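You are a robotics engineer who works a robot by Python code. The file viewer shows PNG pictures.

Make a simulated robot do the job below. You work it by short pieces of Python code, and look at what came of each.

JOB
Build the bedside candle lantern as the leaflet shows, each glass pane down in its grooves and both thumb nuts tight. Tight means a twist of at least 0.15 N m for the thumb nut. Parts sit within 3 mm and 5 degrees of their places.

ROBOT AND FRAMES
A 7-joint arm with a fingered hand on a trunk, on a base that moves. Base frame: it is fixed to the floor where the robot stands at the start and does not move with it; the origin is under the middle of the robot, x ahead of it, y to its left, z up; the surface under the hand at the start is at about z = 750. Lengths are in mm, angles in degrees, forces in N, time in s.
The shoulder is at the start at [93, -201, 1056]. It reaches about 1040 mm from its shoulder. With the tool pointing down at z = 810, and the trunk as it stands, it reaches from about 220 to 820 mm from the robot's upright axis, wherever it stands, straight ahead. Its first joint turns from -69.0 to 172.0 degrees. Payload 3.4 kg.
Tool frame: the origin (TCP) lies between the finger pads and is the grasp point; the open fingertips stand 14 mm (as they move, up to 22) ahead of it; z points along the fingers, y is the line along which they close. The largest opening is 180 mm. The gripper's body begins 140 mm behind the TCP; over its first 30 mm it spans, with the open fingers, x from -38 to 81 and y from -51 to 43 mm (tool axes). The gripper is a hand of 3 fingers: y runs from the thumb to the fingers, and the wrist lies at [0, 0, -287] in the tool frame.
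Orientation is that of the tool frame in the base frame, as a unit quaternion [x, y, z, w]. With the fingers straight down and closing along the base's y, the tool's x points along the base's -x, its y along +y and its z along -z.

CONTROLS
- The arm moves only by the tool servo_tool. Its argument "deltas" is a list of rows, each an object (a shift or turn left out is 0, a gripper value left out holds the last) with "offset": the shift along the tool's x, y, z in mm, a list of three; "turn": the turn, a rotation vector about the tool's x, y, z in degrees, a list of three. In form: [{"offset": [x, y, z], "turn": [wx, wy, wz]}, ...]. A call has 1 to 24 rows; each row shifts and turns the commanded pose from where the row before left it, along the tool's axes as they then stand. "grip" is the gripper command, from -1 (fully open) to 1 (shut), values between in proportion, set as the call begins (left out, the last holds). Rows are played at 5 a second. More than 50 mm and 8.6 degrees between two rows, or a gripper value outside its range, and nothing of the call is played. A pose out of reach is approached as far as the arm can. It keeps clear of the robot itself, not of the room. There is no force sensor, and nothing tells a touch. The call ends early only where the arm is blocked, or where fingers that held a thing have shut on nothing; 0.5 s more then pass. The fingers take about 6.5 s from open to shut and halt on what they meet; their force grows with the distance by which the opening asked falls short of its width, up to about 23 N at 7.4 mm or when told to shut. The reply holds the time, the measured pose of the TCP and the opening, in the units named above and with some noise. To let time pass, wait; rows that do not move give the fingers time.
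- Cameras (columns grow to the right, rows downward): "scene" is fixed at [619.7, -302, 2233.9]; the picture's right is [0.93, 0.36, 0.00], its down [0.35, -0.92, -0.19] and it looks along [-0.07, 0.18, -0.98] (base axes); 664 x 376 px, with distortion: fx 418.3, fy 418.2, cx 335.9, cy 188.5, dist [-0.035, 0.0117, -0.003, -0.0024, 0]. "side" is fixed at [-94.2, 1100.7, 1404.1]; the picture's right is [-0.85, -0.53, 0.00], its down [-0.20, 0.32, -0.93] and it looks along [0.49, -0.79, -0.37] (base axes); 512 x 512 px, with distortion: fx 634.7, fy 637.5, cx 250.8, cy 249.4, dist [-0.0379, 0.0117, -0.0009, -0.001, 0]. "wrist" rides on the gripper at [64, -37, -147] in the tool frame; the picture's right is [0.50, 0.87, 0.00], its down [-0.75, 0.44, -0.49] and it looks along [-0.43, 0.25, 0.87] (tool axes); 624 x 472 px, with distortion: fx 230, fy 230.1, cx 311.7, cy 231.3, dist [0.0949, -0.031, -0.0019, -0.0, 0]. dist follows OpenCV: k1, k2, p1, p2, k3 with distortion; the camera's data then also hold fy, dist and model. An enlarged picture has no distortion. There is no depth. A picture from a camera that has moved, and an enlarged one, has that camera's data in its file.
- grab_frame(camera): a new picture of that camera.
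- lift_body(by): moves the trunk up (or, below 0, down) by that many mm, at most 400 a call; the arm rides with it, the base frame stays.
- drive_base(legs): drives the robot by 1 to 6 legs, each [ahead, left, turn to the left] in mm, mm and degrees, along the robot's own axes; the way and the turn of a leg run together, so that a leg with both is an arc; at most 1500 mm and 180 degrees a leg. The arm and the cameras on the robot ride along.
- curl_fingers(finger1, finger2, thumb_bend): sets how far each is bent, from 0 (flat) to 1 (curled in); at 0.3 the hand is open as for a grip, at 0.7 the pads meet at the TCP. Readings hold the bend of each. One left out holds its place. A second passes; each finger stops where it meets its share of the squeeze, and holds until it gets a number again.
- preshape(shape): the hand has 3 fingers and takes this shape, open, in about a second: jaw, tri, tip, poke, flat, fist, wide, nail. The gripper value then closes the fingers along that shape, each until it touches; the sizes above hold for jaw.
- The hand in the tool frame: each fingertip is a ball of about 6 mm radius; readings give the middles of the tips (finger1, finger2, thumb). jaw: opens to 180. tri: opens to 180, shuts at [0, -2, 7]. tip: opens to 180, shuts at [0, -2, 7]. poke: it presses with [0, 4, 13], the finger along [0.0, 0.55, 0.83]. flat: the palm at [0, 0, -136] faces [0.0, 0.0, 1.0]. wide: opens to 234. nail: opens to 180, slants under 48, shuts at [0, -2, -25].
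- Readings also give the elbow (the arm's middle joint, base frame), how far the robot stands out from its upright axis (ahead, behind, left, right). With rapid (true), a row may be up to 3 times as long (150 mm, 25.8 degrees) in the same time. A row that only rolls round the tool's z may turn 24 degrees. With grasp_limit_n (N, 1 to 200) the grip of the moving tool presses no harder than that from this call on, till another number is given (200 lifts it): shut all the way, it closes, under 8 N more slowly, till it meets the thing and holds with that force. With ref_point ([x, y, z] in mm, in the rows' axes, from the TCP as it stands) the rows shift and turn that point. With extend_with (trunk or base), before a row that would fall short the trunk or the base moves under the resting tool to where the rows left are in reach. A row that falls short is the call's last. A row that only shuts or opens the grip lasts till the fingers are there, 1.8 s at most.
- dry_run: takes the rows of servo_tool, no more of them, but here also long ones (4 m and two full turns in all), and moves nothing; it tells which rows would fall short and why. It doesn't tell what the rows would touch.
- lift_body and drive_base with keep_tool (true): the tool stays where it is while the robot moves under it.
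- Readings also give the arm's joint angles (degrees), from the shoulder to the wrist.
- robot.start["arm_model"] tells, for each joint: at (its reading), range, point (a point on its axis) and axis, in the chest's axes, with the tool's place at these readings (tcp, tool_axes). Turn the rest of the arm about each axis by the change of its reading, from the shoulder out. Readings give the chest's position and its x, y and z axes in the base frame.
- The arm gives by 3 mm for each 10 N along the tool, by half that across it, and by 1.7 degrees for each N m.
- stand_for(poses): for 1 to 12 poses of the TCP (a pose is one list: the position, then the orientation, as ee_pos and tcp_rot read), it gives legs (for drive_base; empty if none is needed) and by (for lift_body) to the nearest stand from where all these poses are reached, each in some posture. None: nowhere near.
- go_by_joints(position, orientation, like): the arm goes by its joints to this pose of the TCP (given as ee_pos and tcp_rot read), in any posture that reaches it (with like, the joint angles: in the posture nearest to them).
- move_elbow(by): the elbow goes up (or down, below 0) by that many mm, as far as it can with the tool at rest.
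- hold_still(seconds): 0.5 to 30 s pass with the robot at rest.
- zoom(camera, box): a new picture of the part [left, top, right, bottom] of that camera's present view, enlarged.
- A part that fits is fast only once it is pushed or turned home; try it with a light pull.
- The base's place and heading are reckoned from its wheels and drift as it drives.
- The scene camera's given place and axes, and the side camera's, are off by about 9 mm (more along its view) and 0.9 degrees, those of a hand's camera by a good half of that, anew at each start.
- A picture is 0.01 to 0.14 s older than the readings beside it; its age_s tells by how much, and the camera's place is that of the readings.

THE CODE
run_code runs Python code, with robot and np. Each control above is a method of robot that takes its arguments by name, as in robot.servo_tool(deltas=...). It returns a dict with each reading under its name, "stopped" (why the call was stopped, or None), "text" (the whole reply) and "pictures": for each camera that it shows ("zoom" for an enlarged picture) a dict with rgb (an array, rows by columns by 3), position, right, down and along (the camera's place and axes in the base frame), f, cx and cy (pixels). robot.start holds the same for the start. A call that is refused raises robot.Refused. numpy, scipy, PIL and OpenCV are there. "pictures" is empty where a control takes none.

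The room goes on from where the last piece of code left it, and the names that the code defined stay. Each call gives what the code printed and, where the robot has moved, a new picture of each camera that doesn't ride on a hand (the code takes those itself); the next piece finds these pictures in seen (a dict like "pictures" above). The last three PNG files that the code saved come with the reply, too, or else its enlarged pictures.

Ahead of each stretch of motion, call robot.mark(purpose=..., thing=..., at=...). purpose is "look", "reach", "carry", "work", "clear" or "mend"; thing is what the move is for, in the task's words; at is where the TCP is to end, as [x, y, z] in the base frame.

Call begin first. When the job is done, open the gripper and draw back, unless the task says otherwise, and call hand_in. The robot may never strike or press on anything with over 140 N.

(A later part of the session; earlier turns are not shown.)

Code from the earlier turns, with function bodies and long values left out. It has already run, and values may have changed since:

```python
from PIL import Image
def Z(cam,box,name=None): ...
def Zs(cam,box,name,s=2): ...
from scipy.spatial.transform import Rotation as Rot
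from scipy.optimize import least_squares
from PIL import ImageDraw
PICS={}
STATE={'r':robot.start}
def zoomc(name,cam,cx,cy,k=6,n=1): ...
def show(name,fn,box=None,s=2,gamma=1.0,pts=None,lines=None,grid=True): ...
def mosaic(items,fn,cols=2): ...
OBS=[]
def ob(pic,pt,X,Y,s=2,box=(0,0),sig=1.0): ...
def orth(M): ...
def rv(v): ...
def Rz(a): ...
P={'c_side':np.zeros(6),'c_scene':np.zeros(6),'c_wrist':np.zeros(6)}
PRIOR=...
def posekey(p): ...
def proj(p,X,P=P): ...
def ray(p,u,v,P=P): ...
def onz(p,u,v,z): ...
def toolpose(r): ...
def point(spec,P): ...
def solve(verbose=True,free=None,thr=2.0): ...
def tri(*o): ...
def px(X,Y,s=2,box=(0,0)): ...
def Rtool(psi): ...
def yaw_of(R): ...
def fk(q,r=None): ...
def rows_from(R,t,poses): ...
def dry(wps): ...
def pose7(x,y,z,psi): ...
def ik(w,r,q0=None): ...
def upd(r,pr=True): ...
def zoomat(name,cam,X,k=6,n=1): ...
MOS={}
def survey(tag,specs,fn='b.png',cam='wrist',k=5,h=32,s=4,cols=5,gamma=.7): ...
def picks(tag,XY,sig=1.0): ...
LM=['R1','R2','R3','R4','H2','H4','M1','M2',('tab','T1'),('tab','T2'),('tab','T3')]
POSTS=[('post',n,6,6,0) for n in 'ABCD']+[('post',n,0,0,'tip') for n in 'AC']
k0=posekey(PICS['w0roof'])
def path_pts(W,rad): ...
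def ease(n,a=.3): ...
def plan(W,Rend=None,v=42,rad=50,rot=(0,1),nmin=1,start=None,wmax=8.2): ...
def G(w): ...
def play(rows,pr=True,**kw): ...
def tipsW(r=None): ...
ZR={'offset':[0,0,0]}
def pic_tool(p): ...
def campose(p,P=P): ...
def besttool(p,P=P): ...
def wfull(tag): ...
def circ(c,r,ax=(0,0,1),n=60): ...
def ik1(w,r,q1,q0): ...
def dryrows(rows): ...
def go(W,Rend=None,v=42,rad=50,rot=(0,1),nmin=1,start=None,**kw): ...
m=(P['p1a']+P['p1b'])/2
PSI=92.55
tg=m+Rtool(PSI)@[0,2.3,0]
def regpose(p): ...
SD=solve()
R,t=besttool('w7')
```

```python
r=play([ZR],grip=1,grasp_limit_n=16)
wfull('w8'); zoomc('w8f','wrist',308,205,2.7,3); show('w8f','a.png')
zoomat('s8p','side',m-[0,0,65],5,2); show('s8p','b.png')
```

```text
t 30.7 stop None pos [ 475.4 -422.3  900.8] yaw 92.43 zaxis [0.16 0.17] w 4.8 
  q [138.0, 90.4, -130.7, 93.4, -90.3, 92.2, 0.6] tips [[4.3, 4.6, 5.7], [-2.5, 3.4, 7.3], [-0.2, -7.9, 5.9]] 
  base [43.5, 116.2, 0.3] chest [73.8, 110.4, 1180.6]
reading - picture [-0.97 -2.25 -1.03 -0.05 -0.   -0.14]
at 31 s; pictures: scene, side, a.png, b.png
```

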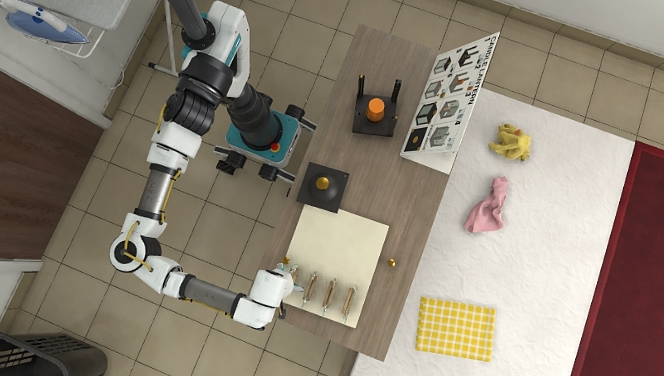

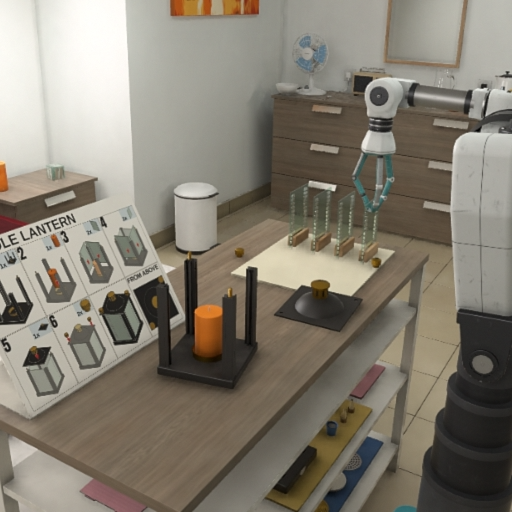

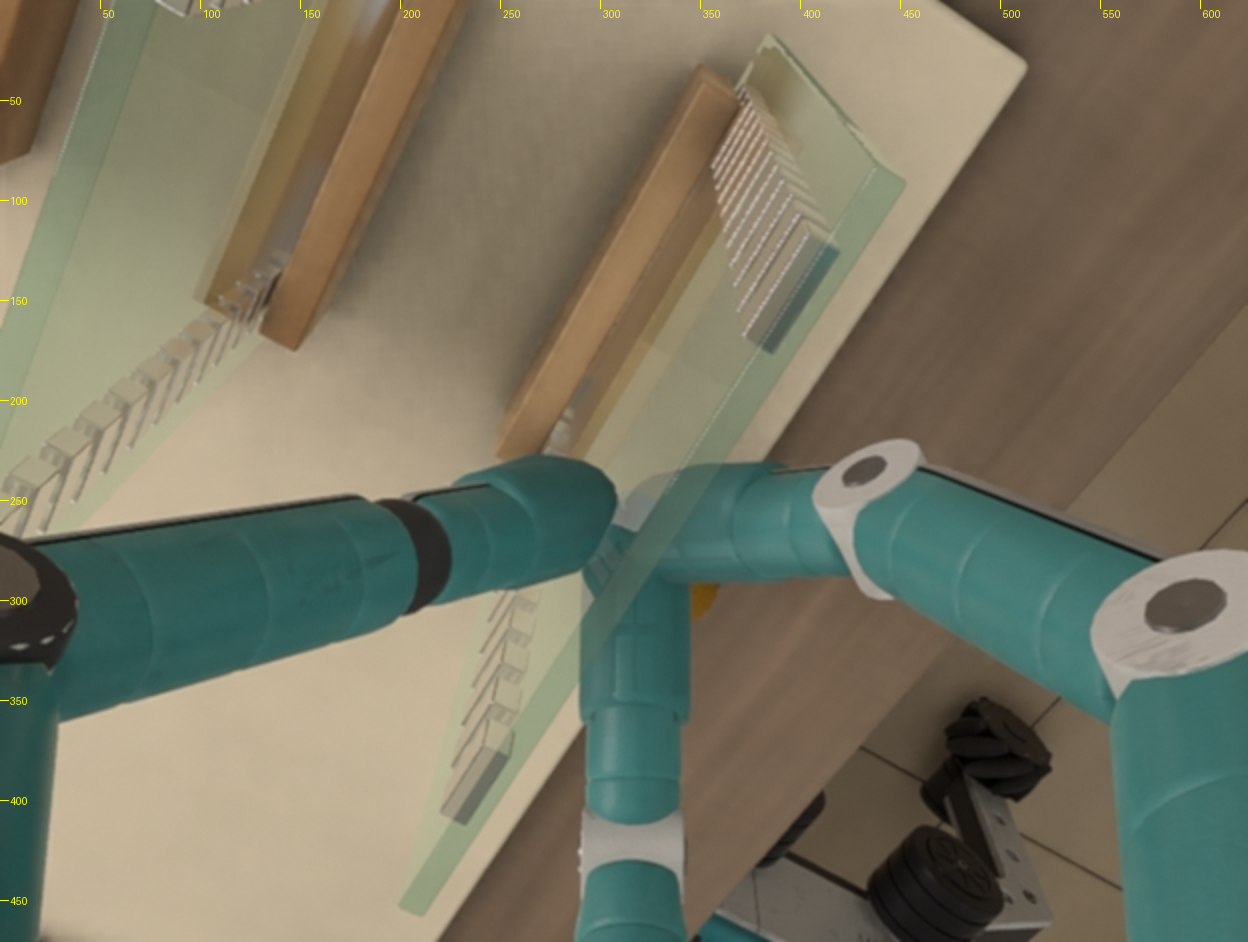

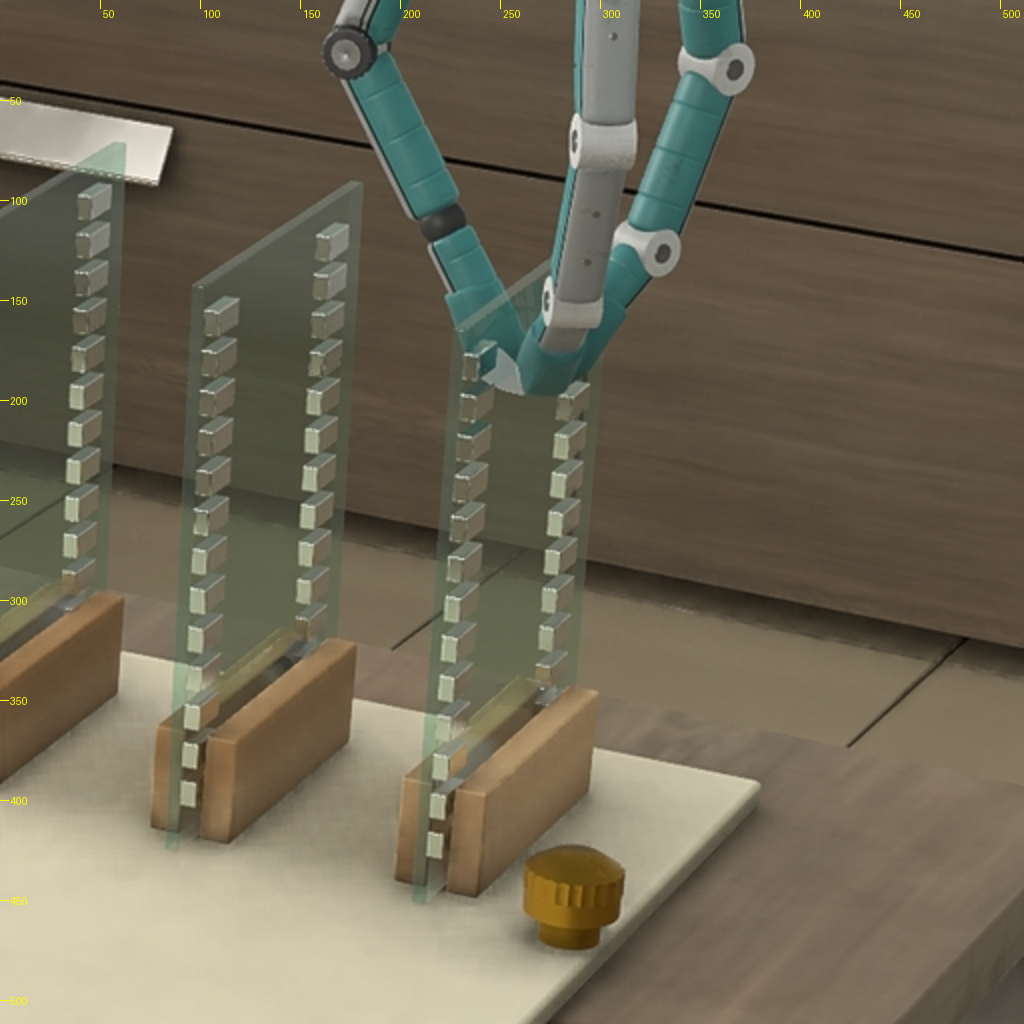

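```python
b=P['base']; A=P['bdim'][0]; ZT=P['bdim'][1]
def slot(k):  # k: 0 far(BC) 1 left(AB) 2 near(AD) 3 right(CD)
    b=P['base']; return np.r_[b[:2],P['bdim'][1]]+Rz(b[2]+90*k)@[P['bdim'][0],0,0]
s0=slot(0); print(s0)
robot.mark(purpose="carry",thing="glass pane 1",at=[float(s0[0]-2),float(s0[1]),912.])
R,t=besttool('w7')
r=go([t+[0,0,50]],R,v=14,start=(R,t))
wfull('w9'); zoomc('w9f','wrist',308,205,2.7,3); show('w9f','a.png')
zoomat('s9p','side',m-[0,0,35],5,2); show('s9p','b.png')
```

```text
[590.33 257.55 929.92]
5 rows to [ 476.01 -418.49  951.92]
t 32.5 stop None pos [ 477.4 -420.9  951.7] yaw 92.43 zaxis [0.16 0.17] w 4.8 
  q [139.7, 89.2, -125.6, 92.7, -89.2, 98.8, 0.7] tips [[4.3, 4.6, 5.7], [-2.5, 3.4, 7.3], [-0.2, -7.9, 5.9]] 
  base [43.5, 116.2, 0.3] chest [73.9, 110.4, 1180.6]
reading - picture [ 0.13 -2.34  0.53 -0.07 -0.03 -0.07]
at 33 s; pictures: scene, side, a.png, b.png
```

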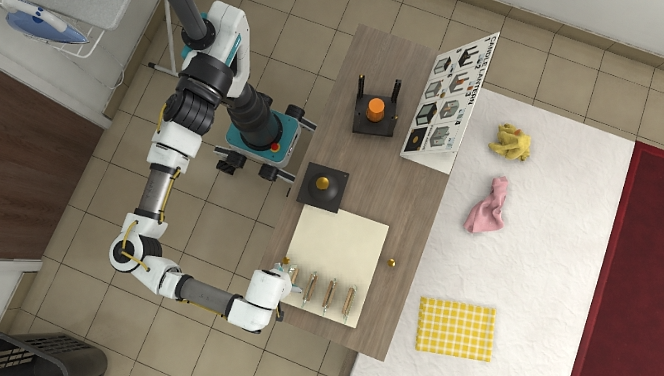

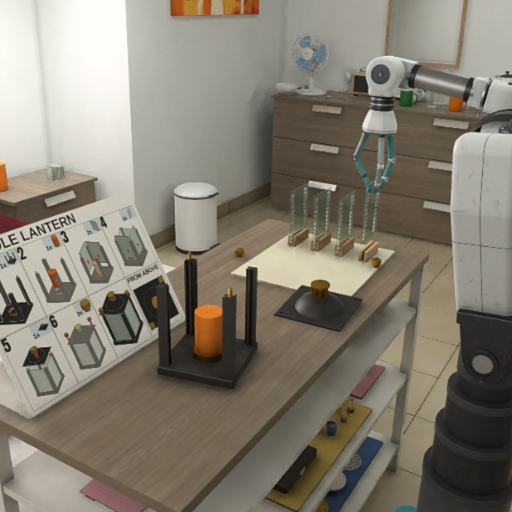

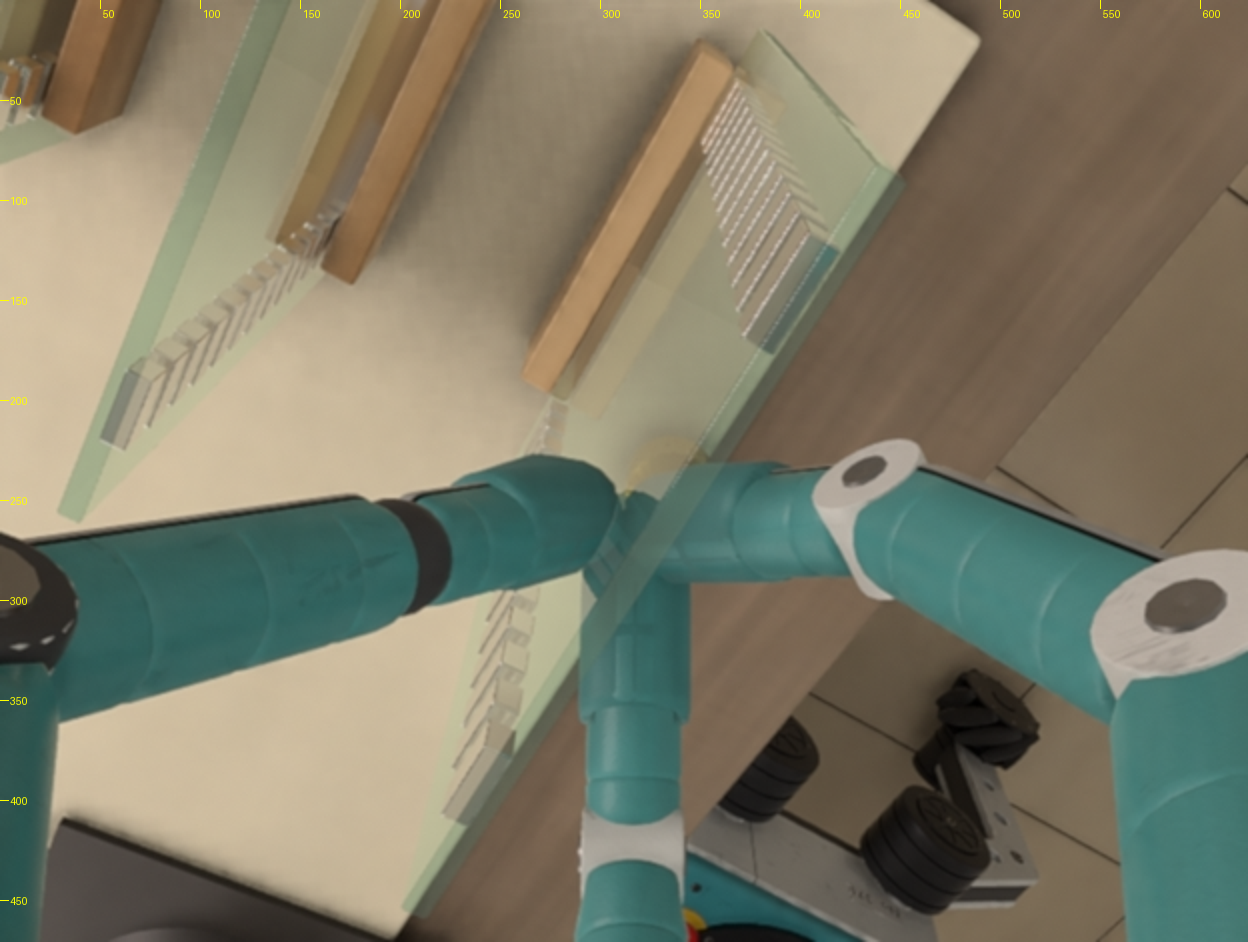

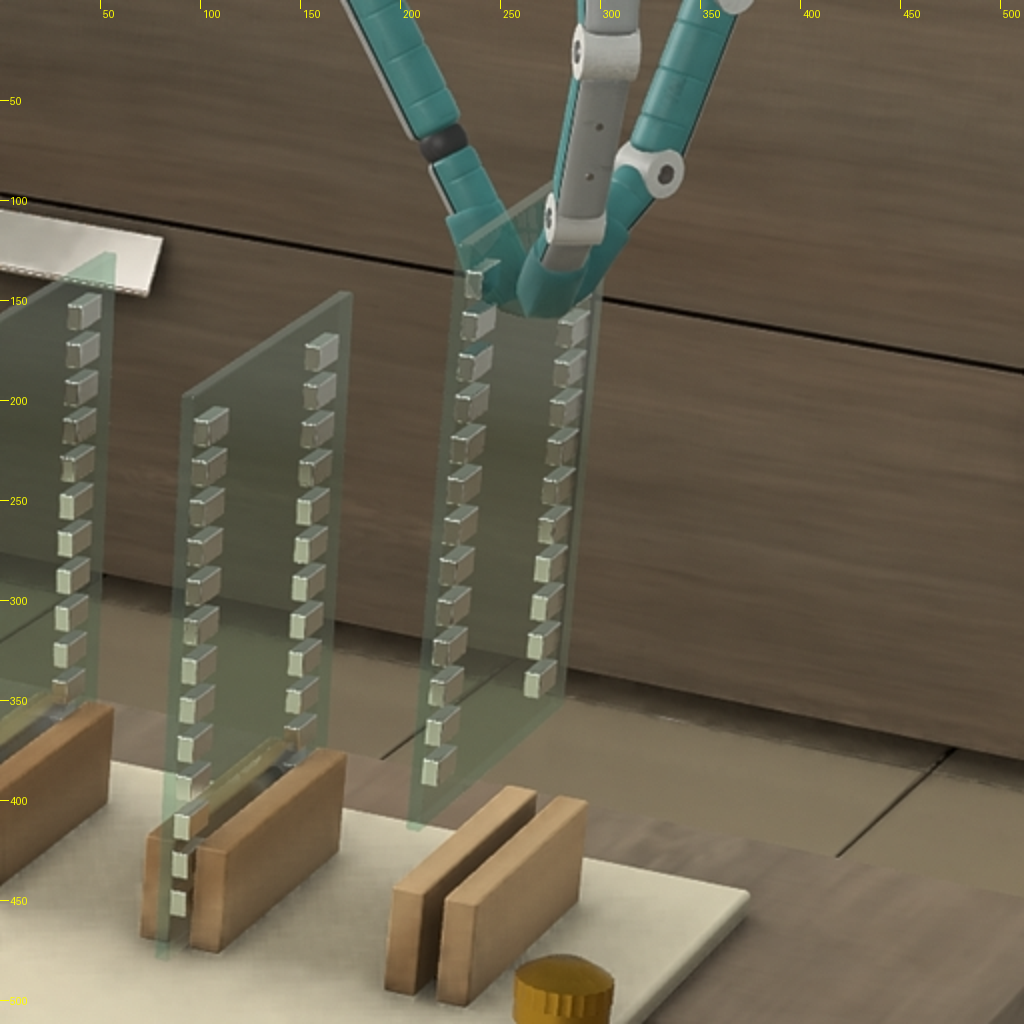

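```python
PSI=90+P['base'][2]; tg=s0-Rtool(PSI)@[1,-3.5,0]
R,t=besttool('w9')
r=go([[t[0]+5,t[1]+30,1000],[tg[0]-20,70,1112],[tg[0],tg[1],1106]],PSI,v=46,rad=[50,90],rot=(.1,.9),start=(R,t))
wfull('w10'); show('w10','a.png')
PIN=[('post',n,-6,-6,0) for n in 'ABCD']
survey('w10',LM+POSTS+PIN)
zoomat('s10p','side',s0+[0,0,80],3.5,3); show('s10p','c.png')
```

```text
22 rows to [ 586.69  257.65 1106.  ]
t 37.5 stop None pos [ 587.   256.9 1105.3] yaw 104.13 zaxis [-0.02  0.16] w 4.7 
  q [125.2, 1.6, -105.4, 63.3, -57.0, 91.9, 43.9] tips [[4.3, 4.6, 5.7], [-2.5, 3.4, 7.3], [-0.2, -7.9, 5.9]] 
  base [43.5, 116.2, 0.3] chest [75.7, 117.6, 1178.8]
reading - picture [-0.27 -1.07 -1.49  0.05 -0.08 -0.01]
at 37 s; pictures: scene, side, a.png, b.png, c.png
```

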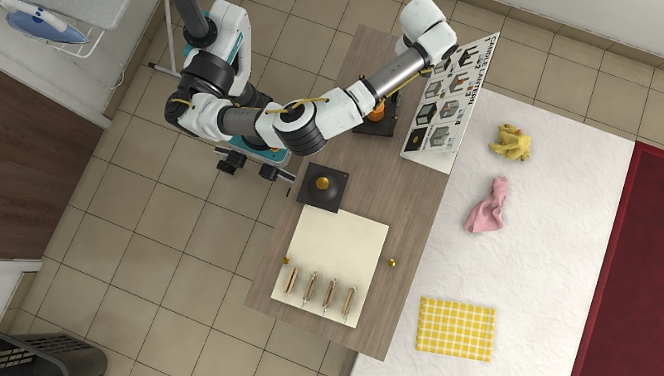

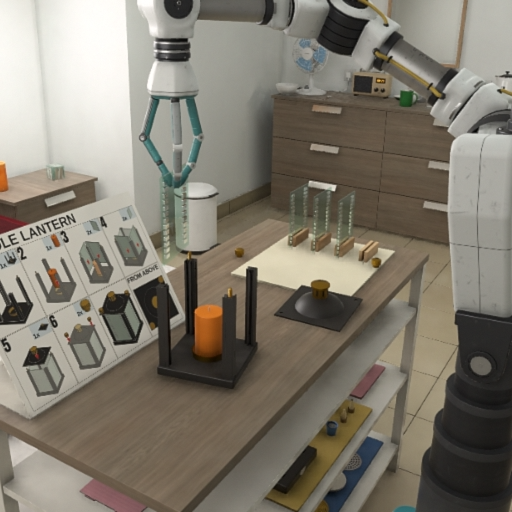

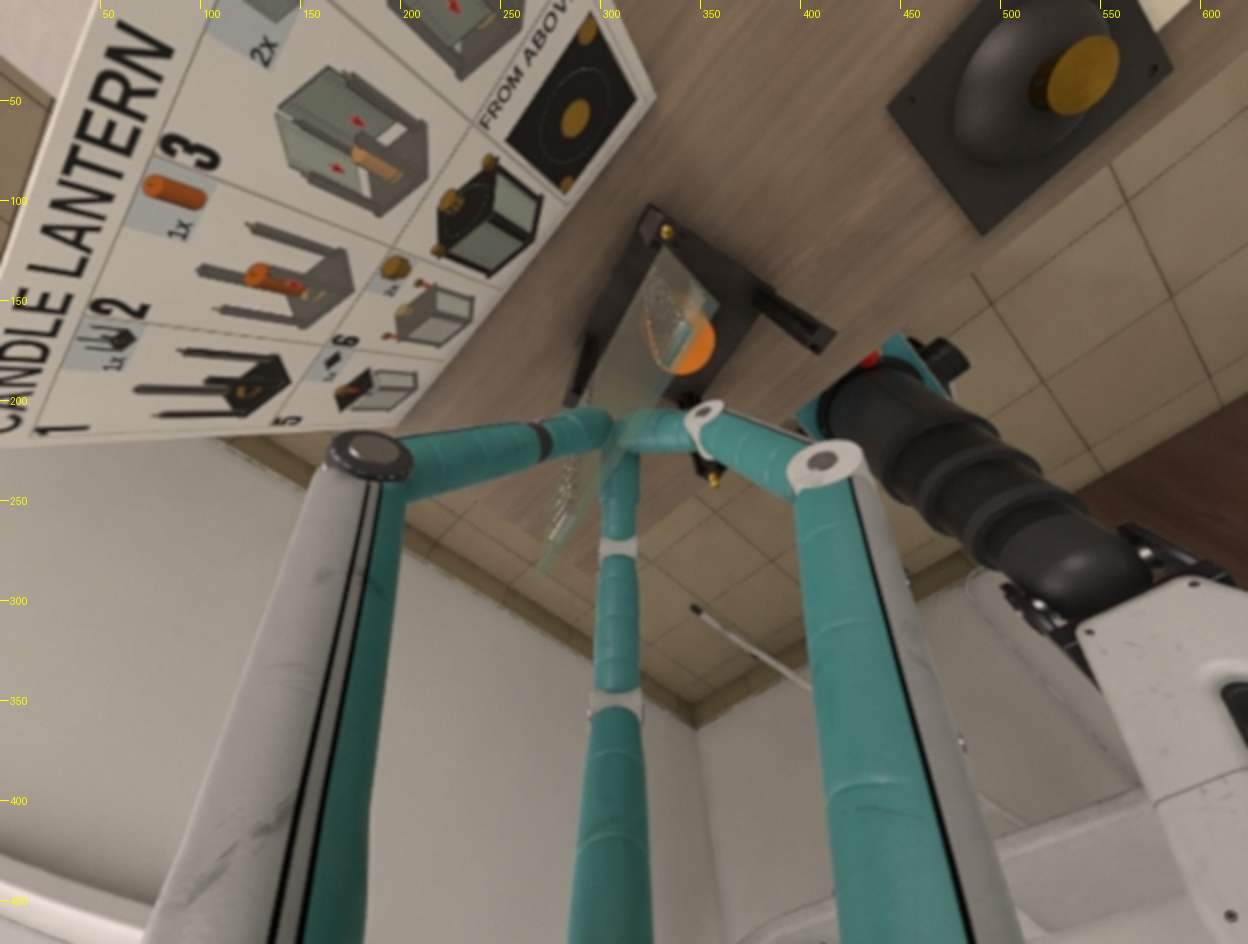

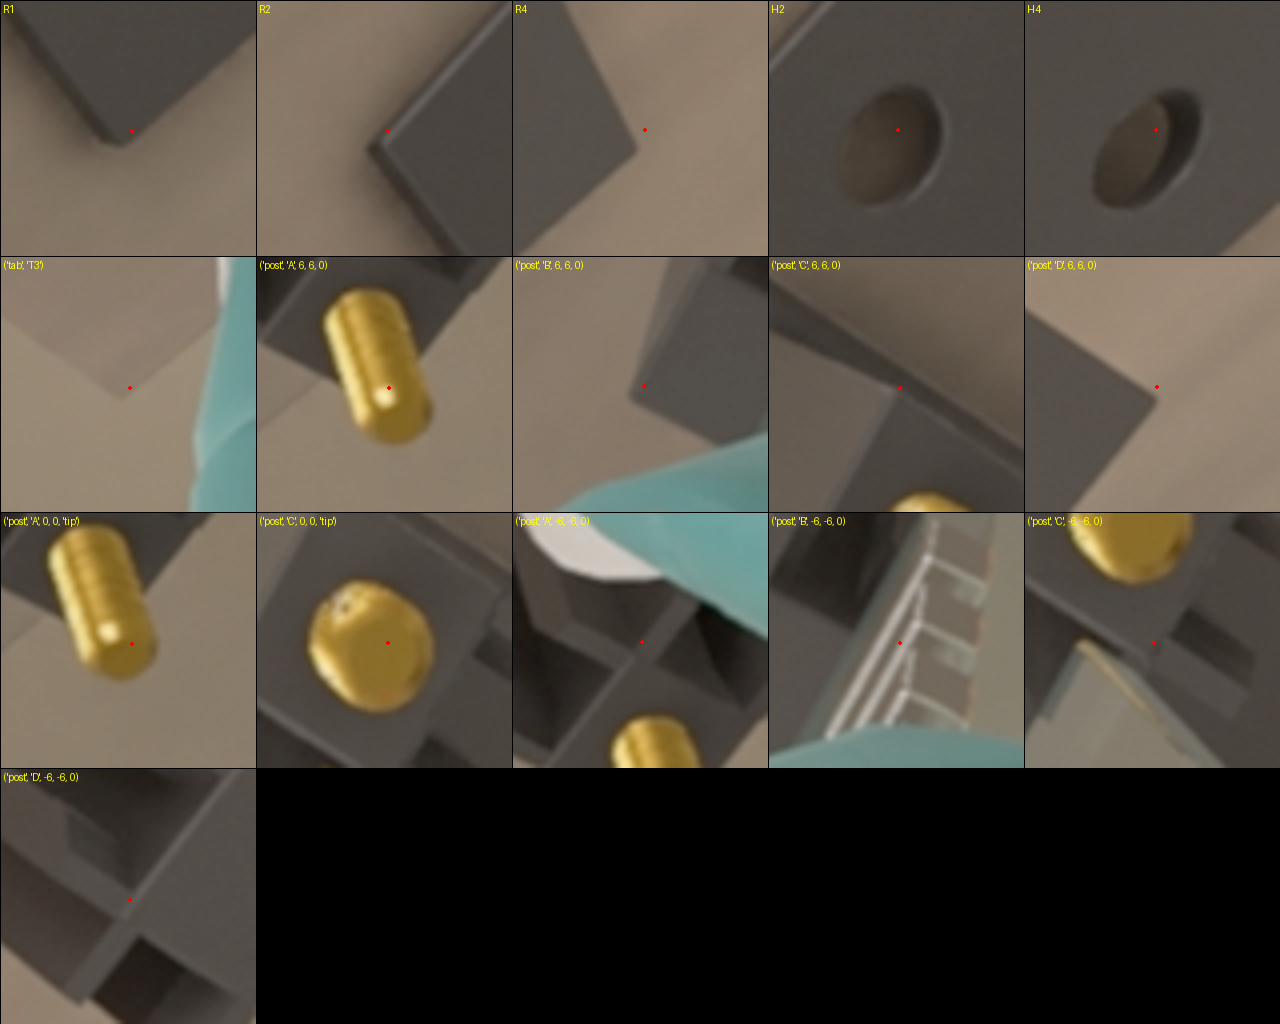

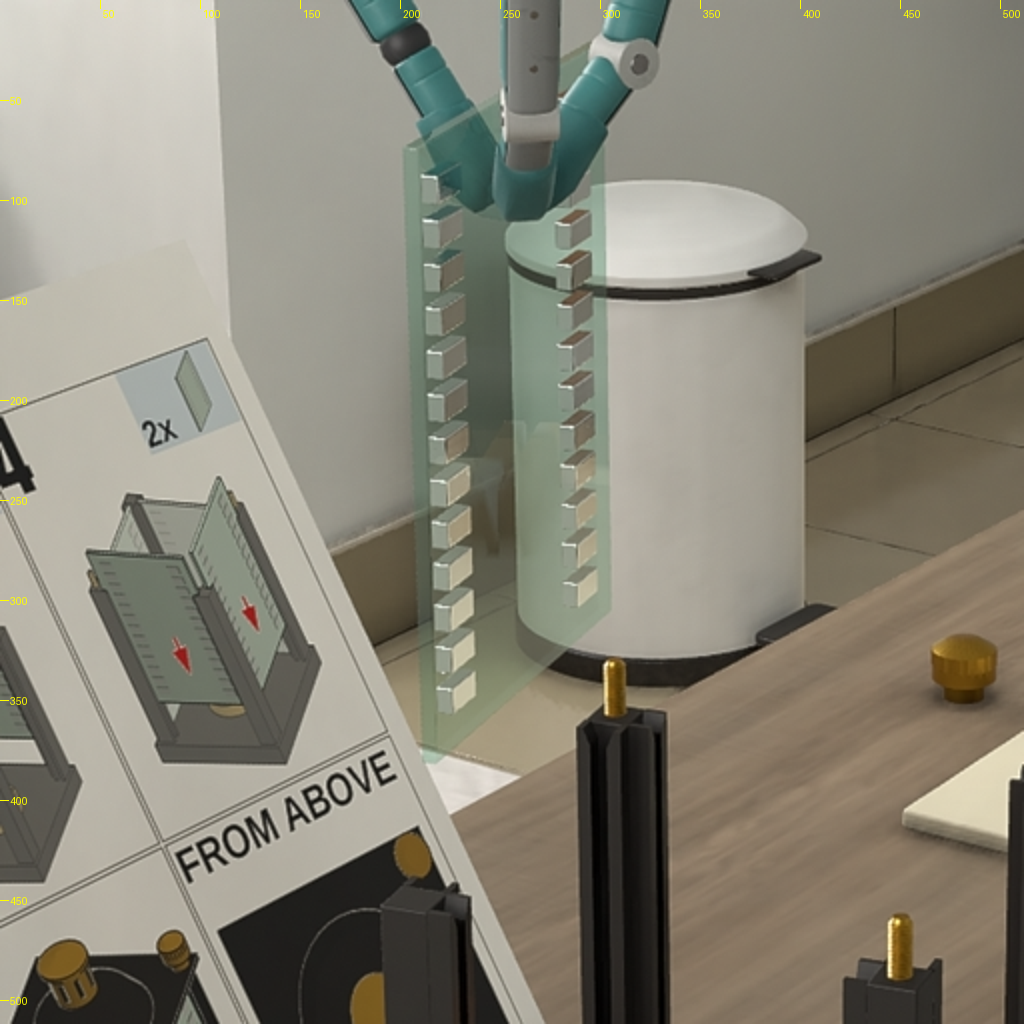

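```python
picks('w10',[(122,148),(380,144),(639,149),(891,146,1.5),(1148,148,1.5),(121,399,1.5),(627,397),(896,388),(1158,400),(124,660),(385,658),(633,658,1.5),(1151,656),(121,919)])
SD=solve()
for k in P:
    if k[0] in 'cbz' or k==posekey(PICS['w10']): print(k,P[k],SD[k])
PD=np.array([114.,3.,158.])
def pane_pt(pp,l,PD=PD): return pp[1]+pp[0]@(np.array(l,float)*PD*[.5,.5,1])
def pane_lines(pp):
    L=[]
    for y in(-1,1): L.append(np.array([pane_pt(pp,(x,y,z)) for x,z in[(-1,0),(1,0),(1,1),(-1,1),(-1,0)]]))
    for x in(-1,1):
        for z in(0,1): L.append(np.array([pane_pt(pp,(x,y,z)) for y in(-1,1)]))
    return L
def enh(a,lo=1,hi=99):
    a=a.astype(float); l,h=np.percentile(a,[lo,hi]); return (255*np.clip((a-l)/(h-l+1e-6)*.9+.05,0,1)**.8).astype(np.uint8)
def crops(tag,items,fn,h=40,s=4,cols=4,lines=None,take=True):
    out=[]
    for i,(cam,lab,X) in enumerate(items):
        nm=f'{tag}_{i}'
        if take: zoomat(nm,cam,X,6 if cam!='wrist' else 5,3)
        u,v=proj(nm,X)
        box=[int(u)-h,int(v)-h,int(u)+h,int(v)+h] if take else MOS[tag][0][i][2]
        im=Image.fromarray(enh(np.array(Image.fromarray(PICS[nm]['rgb']).crop(box)))).resize((2*h*s,2*h*s),Image.BICUBIC)
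        d=ImageDraw.Draw(im); T=lambda q:((q[0]-box[0]+.5)*s-.5,(q[1]-box[1]+.5)*s-.5)
        x,y=T((u,v)); d.ellipse([x-1.5,y-1.5,x+1.5,y+1.5],fill=(255,0,0))
        for L in (lines or []): d.line([T(q) for q in proj(nm,L)],fill=(255,0,0))
        d.text((3,3),cam+str(lab),fill=(255,255,0)); d.rectangle([0,0,2*h*s,2*h*s],outline=(0,0,0)); out.append((nm,lab,box,im))
    w=2*h*s; M=Image.new('RGB',(w*cols,w*((len(out)+cols-1)//cols)))
    for j,it in enumerate(out): M.paste(it[3],((j%cols)*w,(j//cols)*w))
    M.save(fn); MOS[tag]=(out,w,cols,s)
CN=[(-1,0),(1,0),(-1,1),(1,1)]
def pane_crops(tag,pp,fn='b.png',cams=('wrist','side'),take=True,lines=False):
    crops(tag,[(c,(x,z),pane_pt(pp,(x,0,z))) for c in cams for x,z in CN],fn,lines=pane_lines(pp) if lines else None,take=take)
R,t=besttool('w10'); pp=(R,t+R@[0.8,-2.6,-13.6])
pane_crops('q10',pp)
```

```text
rms 0.5988178957284932
  out sT2 ('post', 'A', 6, -12, 0) [327. 314.] [-2.01  0.19]
  out sT2 ('post', 'C', -12, 6, 0) [ 90. 101.] [-2.09  0.79]
  out w4_13 ('post', 'C', 6, 6, 0) [318. 240.] [0.12 3.53]
  out w4_14 ('post', 'D', 6, 6, 0) [318. 248.] [-2.32  0.83]
  out w4_19 ('post', 'C', -6, -6, 0) [319. 246.] [-0.3  -2.43]
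  out w10_13 ('post', 'C', 6, 6, 0) [312. 231.] [-0.34  2.51]
c_side [-3.03  0.67 11.22  0.34  0.44 -0.99] [2.51 1.42 2.76 0.04 0.1  0.06]
c_scene [ 7.1  -1.23  4.87 -0.7  -1.36 -0.41] [2.57 2.42 2.63 0.09 0.1  0.11]
c_wrist [ 1.69 -1.93 -1.45  0.03  0.29 -0.18] [1.   0.93 1.08 0.06 0.08 0.11]
ztab [750.59] [1.35]
base [528.09 241.62  14.39] [1.03 0.96 0.11]
bdim [ 64.2  930.04  16.3 ] [0.14 1.19 0.14]
n_638.8_204.8_1254.0 [-0.05 -0.93 -1.94 -0.05  0.    0.1 ] [0.77 0.81 0.6  0.07 0.08 0.07]
at 37 s; pictures: b.png
```

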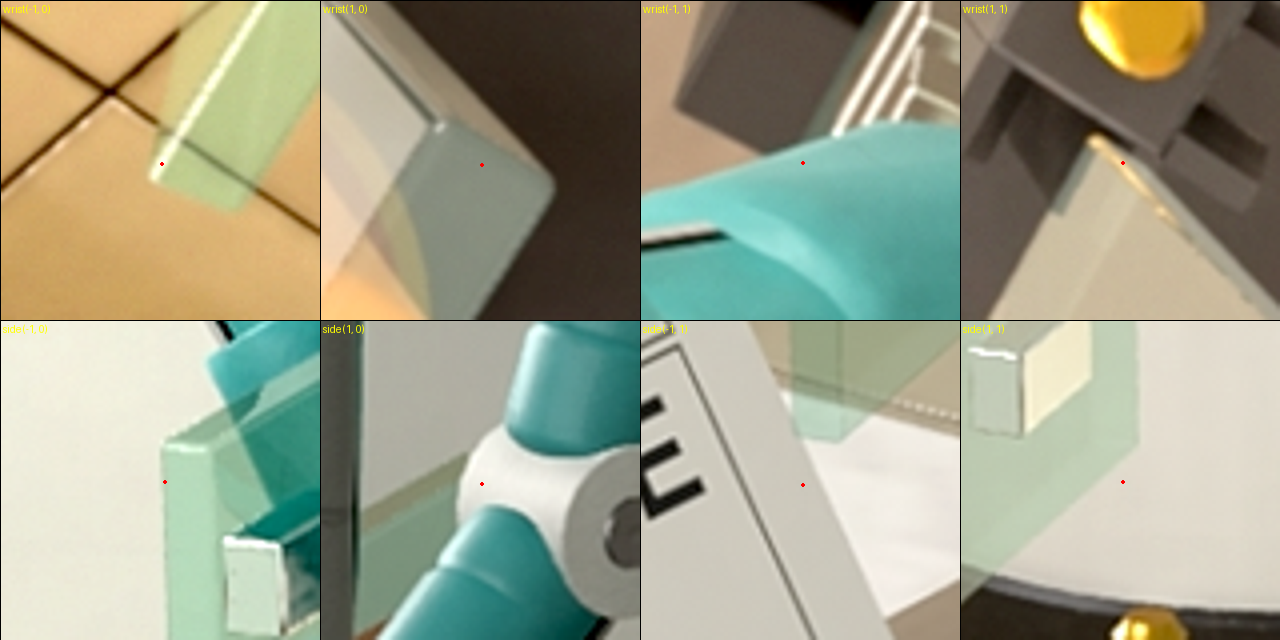

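```python
def pane_obs(tag,XY):
    items,w,cols,s=MOS[tag]; o=[]
    for q in XY:
        X,Y,y=q[:3]; nm,lab,box,_=items[int(Y//w)*cols+int(X//w)]
        o.append((nm,(lab[0],y,lab[1]),np.array(px(X%w,Y%w,s,box[:2])),q[3] if len(q)>3 else (1. if PICS[nm]['cam']=='wrist' else .7)))
    return o
def pane_fit(o,pp,sd=(.02,.02,.02),pri=(10,10,10,5,5,5)):
    def mk(x): return (pp[0]@rv(x[3:6]),pp[1]+pp[0]@x[:3]),PD+x[6:]
    def f(x):
        q,D=mk(x); return np.r_[np.concatenate([(proj(n,pane_pt(q,l,D))-uv)/s for n,l,uv,s in o]),x[6:]/sd,x[:6]/pri]
    s=least_squares(f,np.zeros(9)); q,D=mk(s.x)
    print('res',s.fun[:-9].round(1),'\n dims',D,'sd',np.sqrt(np.diag(np.linalg.inv(s.jac.T@s.jac))))
    return q
def slotR(k,R):
    c=[Rtool(P['base'][2]+90+90*k+f) for f in(0,180)]; return max(c,key=lambda M:np.trace(M.T@R))
def pane_report(pp,k):
    Rs=slotR(k,pp[0]); s=slot(k)
    for x,z in CN: print((x,z),Rs.T@(pane_pt(pp,(x,0,z))-s))
    print('rot',np.degrees(Rot.from_matrix(Rs.T@pp[0]).as_rotvec()),'half gap',P['bdim'][0]-6)
o10=pane_obs('q10',[(148,180,-1),(238,213,1),(437,116,-1),(559,185,1),(1092,133,-1),(161,443,-1),(213,447,1),(795,436,-1),(842,443,1),(1140,442,1)])
PD[1]=3.9
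pp10=pane_fit(o10,pp,sd=(2,1,3)); pane_report(pp10,0)
print(R.T@(pp10[1]-t))
```

```text
res [-0.3 -0.5  0.5  0.7  0.7 -0.4 -0.7  0.5  0.4 -0.2 -0.  -0.2 -0.4  0.3 -0.2 -0.2  0.4 -0.2 -0.5  0.5] 
 dims [113.39   3.81 157.12] sd [0.08 0.07 0.13 0.05 0.06 0.06 0.15 0.1  0.21]
(-1, 0) [ -55.42    1.45 -190.88]
(1, 0) [  58.57    0.2  -190.66]
(-1, 1) [-55.74   1.33 -32.88]
(1, 1) [ 58.25   0.09 -32.66]
rot [ 0.04 -0.12 -0.63] half gap 58.198987051346364
[  1.78  -2.25 -15.96]
at 37 s; pictures: none, as the robot has not moved
```

```python
PD[:]=[113.4,3.85,157.1]
def tool_for(pp,k,R,t,zbot):
    Rs=slotR(k,pp[0]); s=slot(k)+[0,0,PD[2]+zbot]; D=Rs@pp[0].T
    return D@R, s+D@(t-pp[1])
def inhand(pp,R,t): return R.T@pp[0],R.T@(pp[1]-t)
R,t=besttool('w10'); IH=inhand(pp10,R,t)
R2,t2=tool_for(pp10,0,R,t,4)
r=go([np.r_[t2[:2],t[2]-10],t2],R2,v=10,rad=5,rot=(0,.5),start=(R,t))
wfull('w11'); P[posekey(PICS['w11'])]=P[posekey(PICS['w10'])].copy()
R,t=besttool('w11'); print(t-t2)
survey('w11',['R1','R2','R4',('post','B',6,6,0),('post','D',6,6,0),('post','A',0,0,'tip'),('post','C',0,0,'tip')]+PIN,fn='a.png')
pp=(R@IH[0],t+R@IH[1]); pane_crops('q11',pp)
zoomat('s11p','side',s0+[0,0,20],6,3); show('s11p','c.png',gamma=.7)
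```

```text
4 rows to [ 587.64  258.76 1075.19]
t 38.9 stop None pos [ 587.3  258.4 1074.6] yaw 103.56 zaxis [ 0.02 -0.16] w 4.7 
  q [123.9, 1.6, -107.5, 65.4, -57.4, 88.6, 45.2] tips [[4.3, 4.6, 5.7], [-2.5, 3.4, 7.3], [-0.2, -7.9, 5.9]] 
  base [43.5, 116.2, 0.3] chest [75.7, 117.7, 1179.3]
reading - picture [-2.38 -2.6  -0.62 -0.07 -0.03 -0.06]
[ 2.    1.31 -1.9 ]
at 39 s; pictures: scene, side, a.png, b.png, c.png
```

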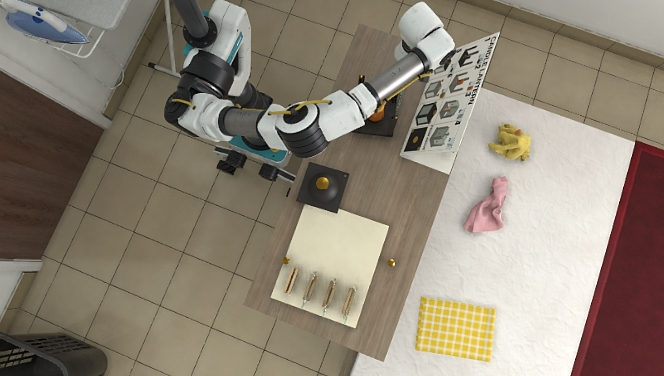

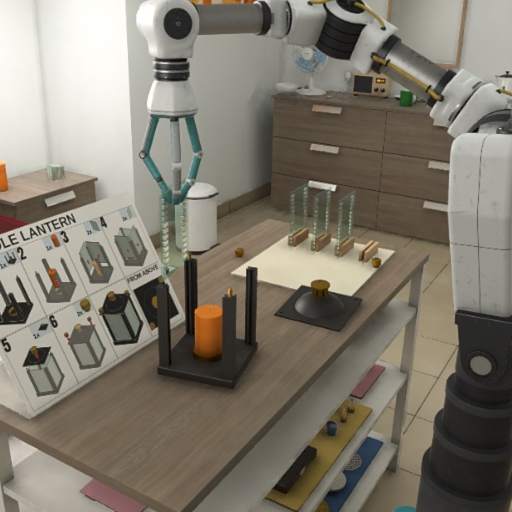

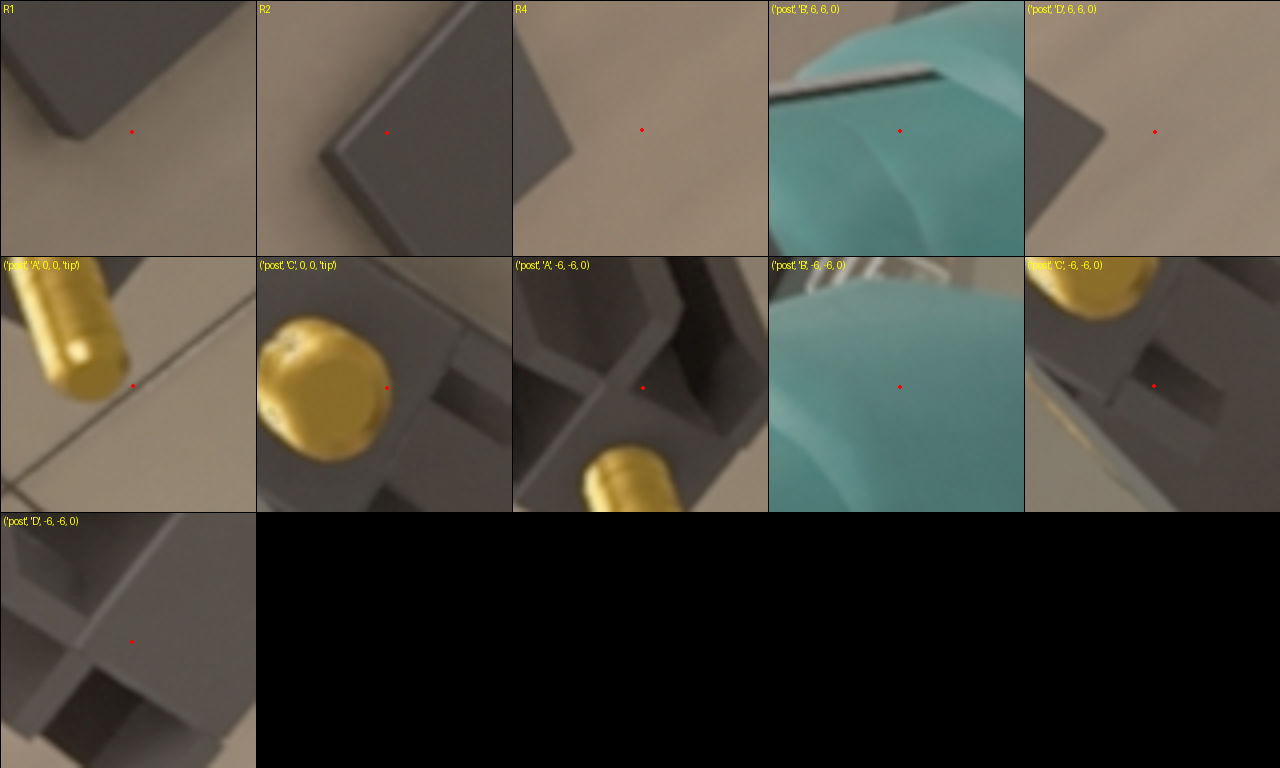

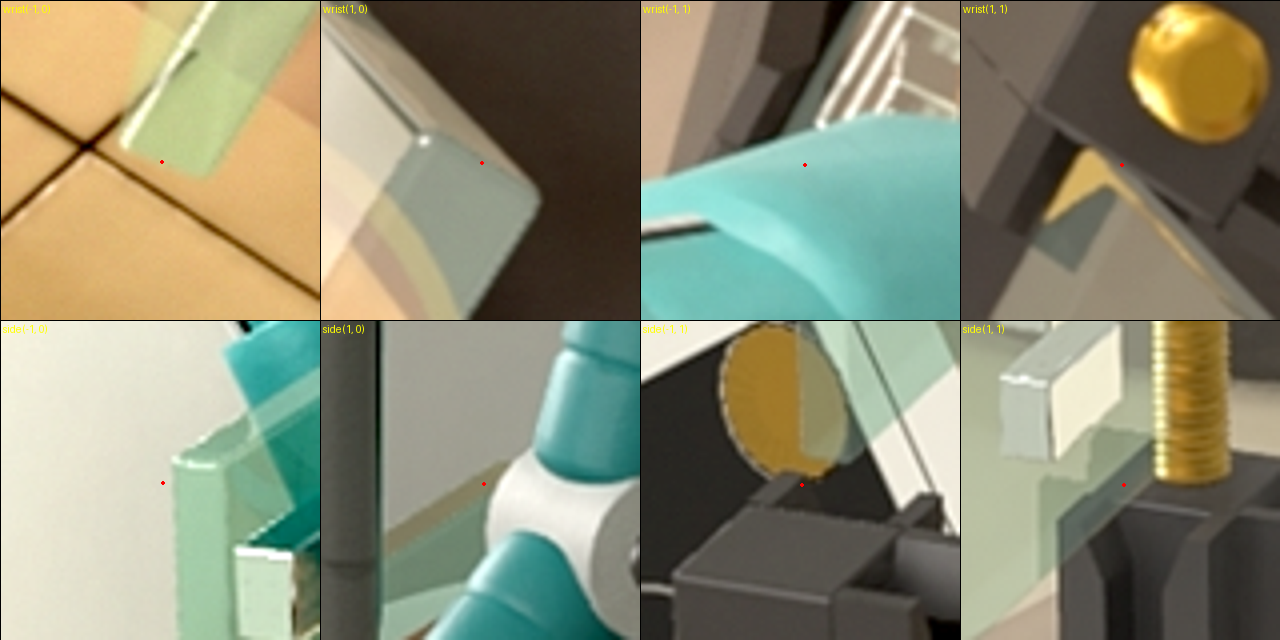

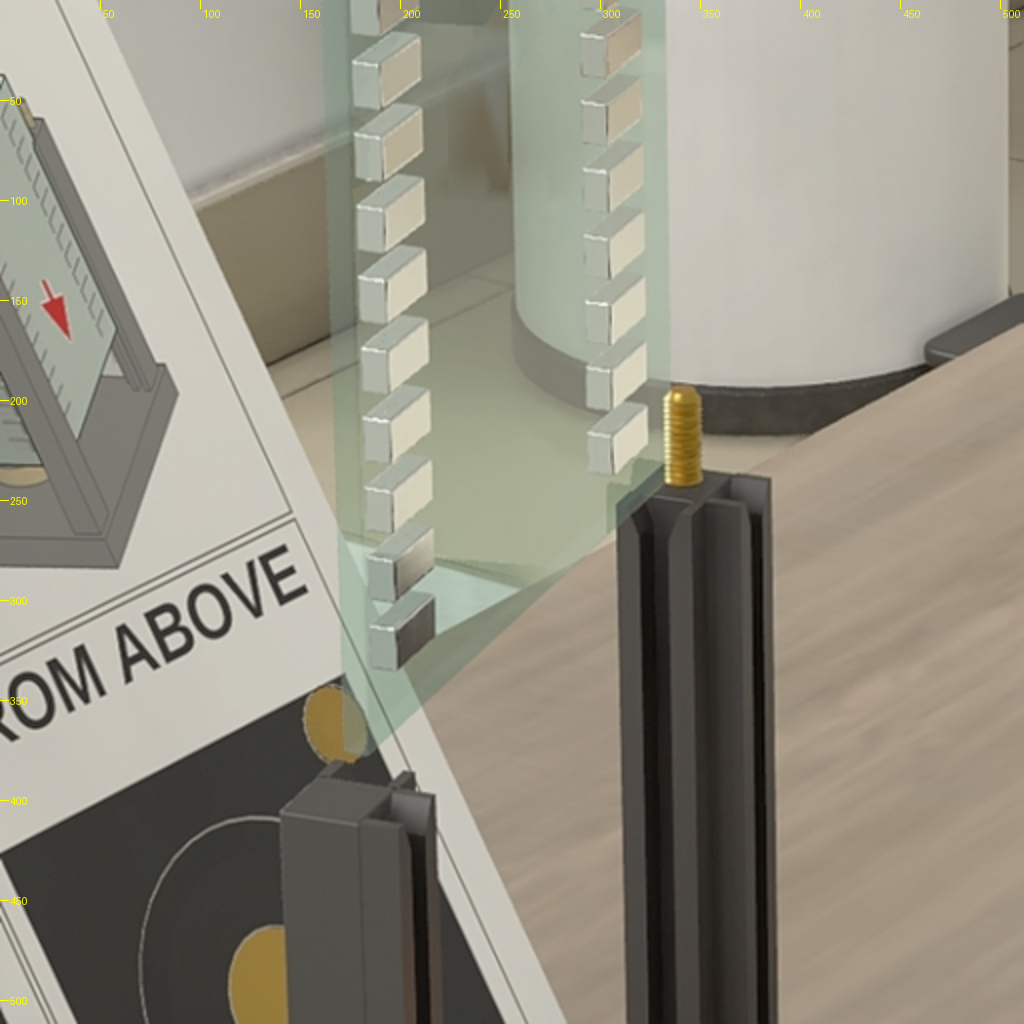

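```python
picks('w11',[(81,142),(335,152),(575,152),(1107,131),(92,380),(334,397),(606,381,1.5),(1108,405),(75,648)])
def localize(tag):
    k=posekey(PICS[tag]); p0=PRIOR[k]; oo=[o for o in OBS if PICS[o[0]]['cam']=='wrist' and posekey(PICS[o[0]])==k]
    Xs=[point(o[1],P) for o in oo]
    def f(x):
        P[k]=x.copy(); return np.r_[np.concatenate([(proj(o[0],X)-o[2:4])/o[4] for o,X in zip(oo,Xs)]),(x-p0[0])/p0[1]]
    s=least_squares(f,P[k],loss='soft_l1',f_scale=2); P[k]=s.x; print('loc',s.x,'res',s.fun[:-6].round(1)); return besttool(tag)
R,t=localize('w11'); print(t-t2)
o11=pane_obs('q11',[(117,147,-1),(207,180,1),(421,130,-1),(544,200,1),(1088,143,-1),(172,459,-1),(224,463,1),(800,456,-1),(849,464,1)])
pp11=pane_fit(o11,pp); pane_report(pp11,0); print(inhand(pp11,R,t)[1],IH[1])
```

```text
loc [-1.37 -2.99 -0.1  -0.13 -0.03  0.09] res [ 0.6 -0.2  0.4  0.1 -0.4 -0.3 -1.9  1.1  0.3  0.1  0.5  1.  -0.1  0.5 -0.4 -1.9  0.9 -0.8]
[ 0.68 -0.75 -0.06]
res [-0.  -1.4  1.  -0.3  0.7  0.1 -0.7  0.9 -1.2  0.1 -0.4 -1.  -0.8 -0.3  0.7 -0.1  0.4 -0.2] 
 dims [113.4    3.85 157.1 ] sd [0.06 0.06 0.09 0.05 0.07 0.06 0.02 0.02 0.02]
(-1, 0) [ -55.97   -0.27 -160.58]
(1, 0) [  57.43   -0.39 -160.95]
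(-1, 1) [-55.46  -1.16  -3.49]
(1, 1) [57.94 -1.28 -3.86]
rot [ 0.33  0.19 -0.06] half gap 58.198987051346364
[  1.67  -2.12 -15.68] [  1.78  -2.25 -15.96]
at 39 s; pictures: none, as the robot has not moved
```

```python
def center_move(pp,k,R,t,zbot,frac=0.5):
    Rs=slotR(k,pp[0]); D=rv(frac*np.degrees(Rot.from_matrix(Rs@pp[0].T).as_rotvec())); bot=pane_pt(pp,(0,0,1))
    return D@R, slot(k)+[0,0,zbot]+D@(t-bot)
R2,t2=center_move(pp11,0,R,t,2.5)
rows=rows_from(R,t,[(R2,t2),(R2,t2-[0,0,1.5]),(R2,t2-[0,0,4.5]),(R2,t2-[0,0,8.5])])
r=play(rows)
wfull('w12'); k=posekey(PICS['w12']); P[k][:3]=t2-[0,0,8.5]-pic_tool(PICS['w12'])[1]
R,t=besttool('w12')
LB=['R1','R2','R4',('post','D',6,6,0),('post','A',0,0,'tip'),('post','C',0,0,'tip')]+PIN
survey('w12',LB,fn='a.png')
pp=(R@IH[0],t+R@IH[1]); pane_crops('q12',pp)
```

```text
t 40.1 stop None pos [ 587.   259.1 1066. ] yaw 103.56 zaxis [ 0.02 -0.16] w 4.7 
  q [123.3, 1.7, -107.7, 66.4, -57.8, 87.7, 45.8] tips [[4.3, 4.6, 5.7], [-2.5, 3.4, 7.3], [-0.2, -7.9, 5.9]] 
  base [43.5, 116.2, 0.3] chest [75.7, 117.7, 1179.3]
reading - picture [-0.73 -1.16  0.01  0.06 -0.   -0.09]
at 40 s; pictures: scene, side, a.png, b.png
```

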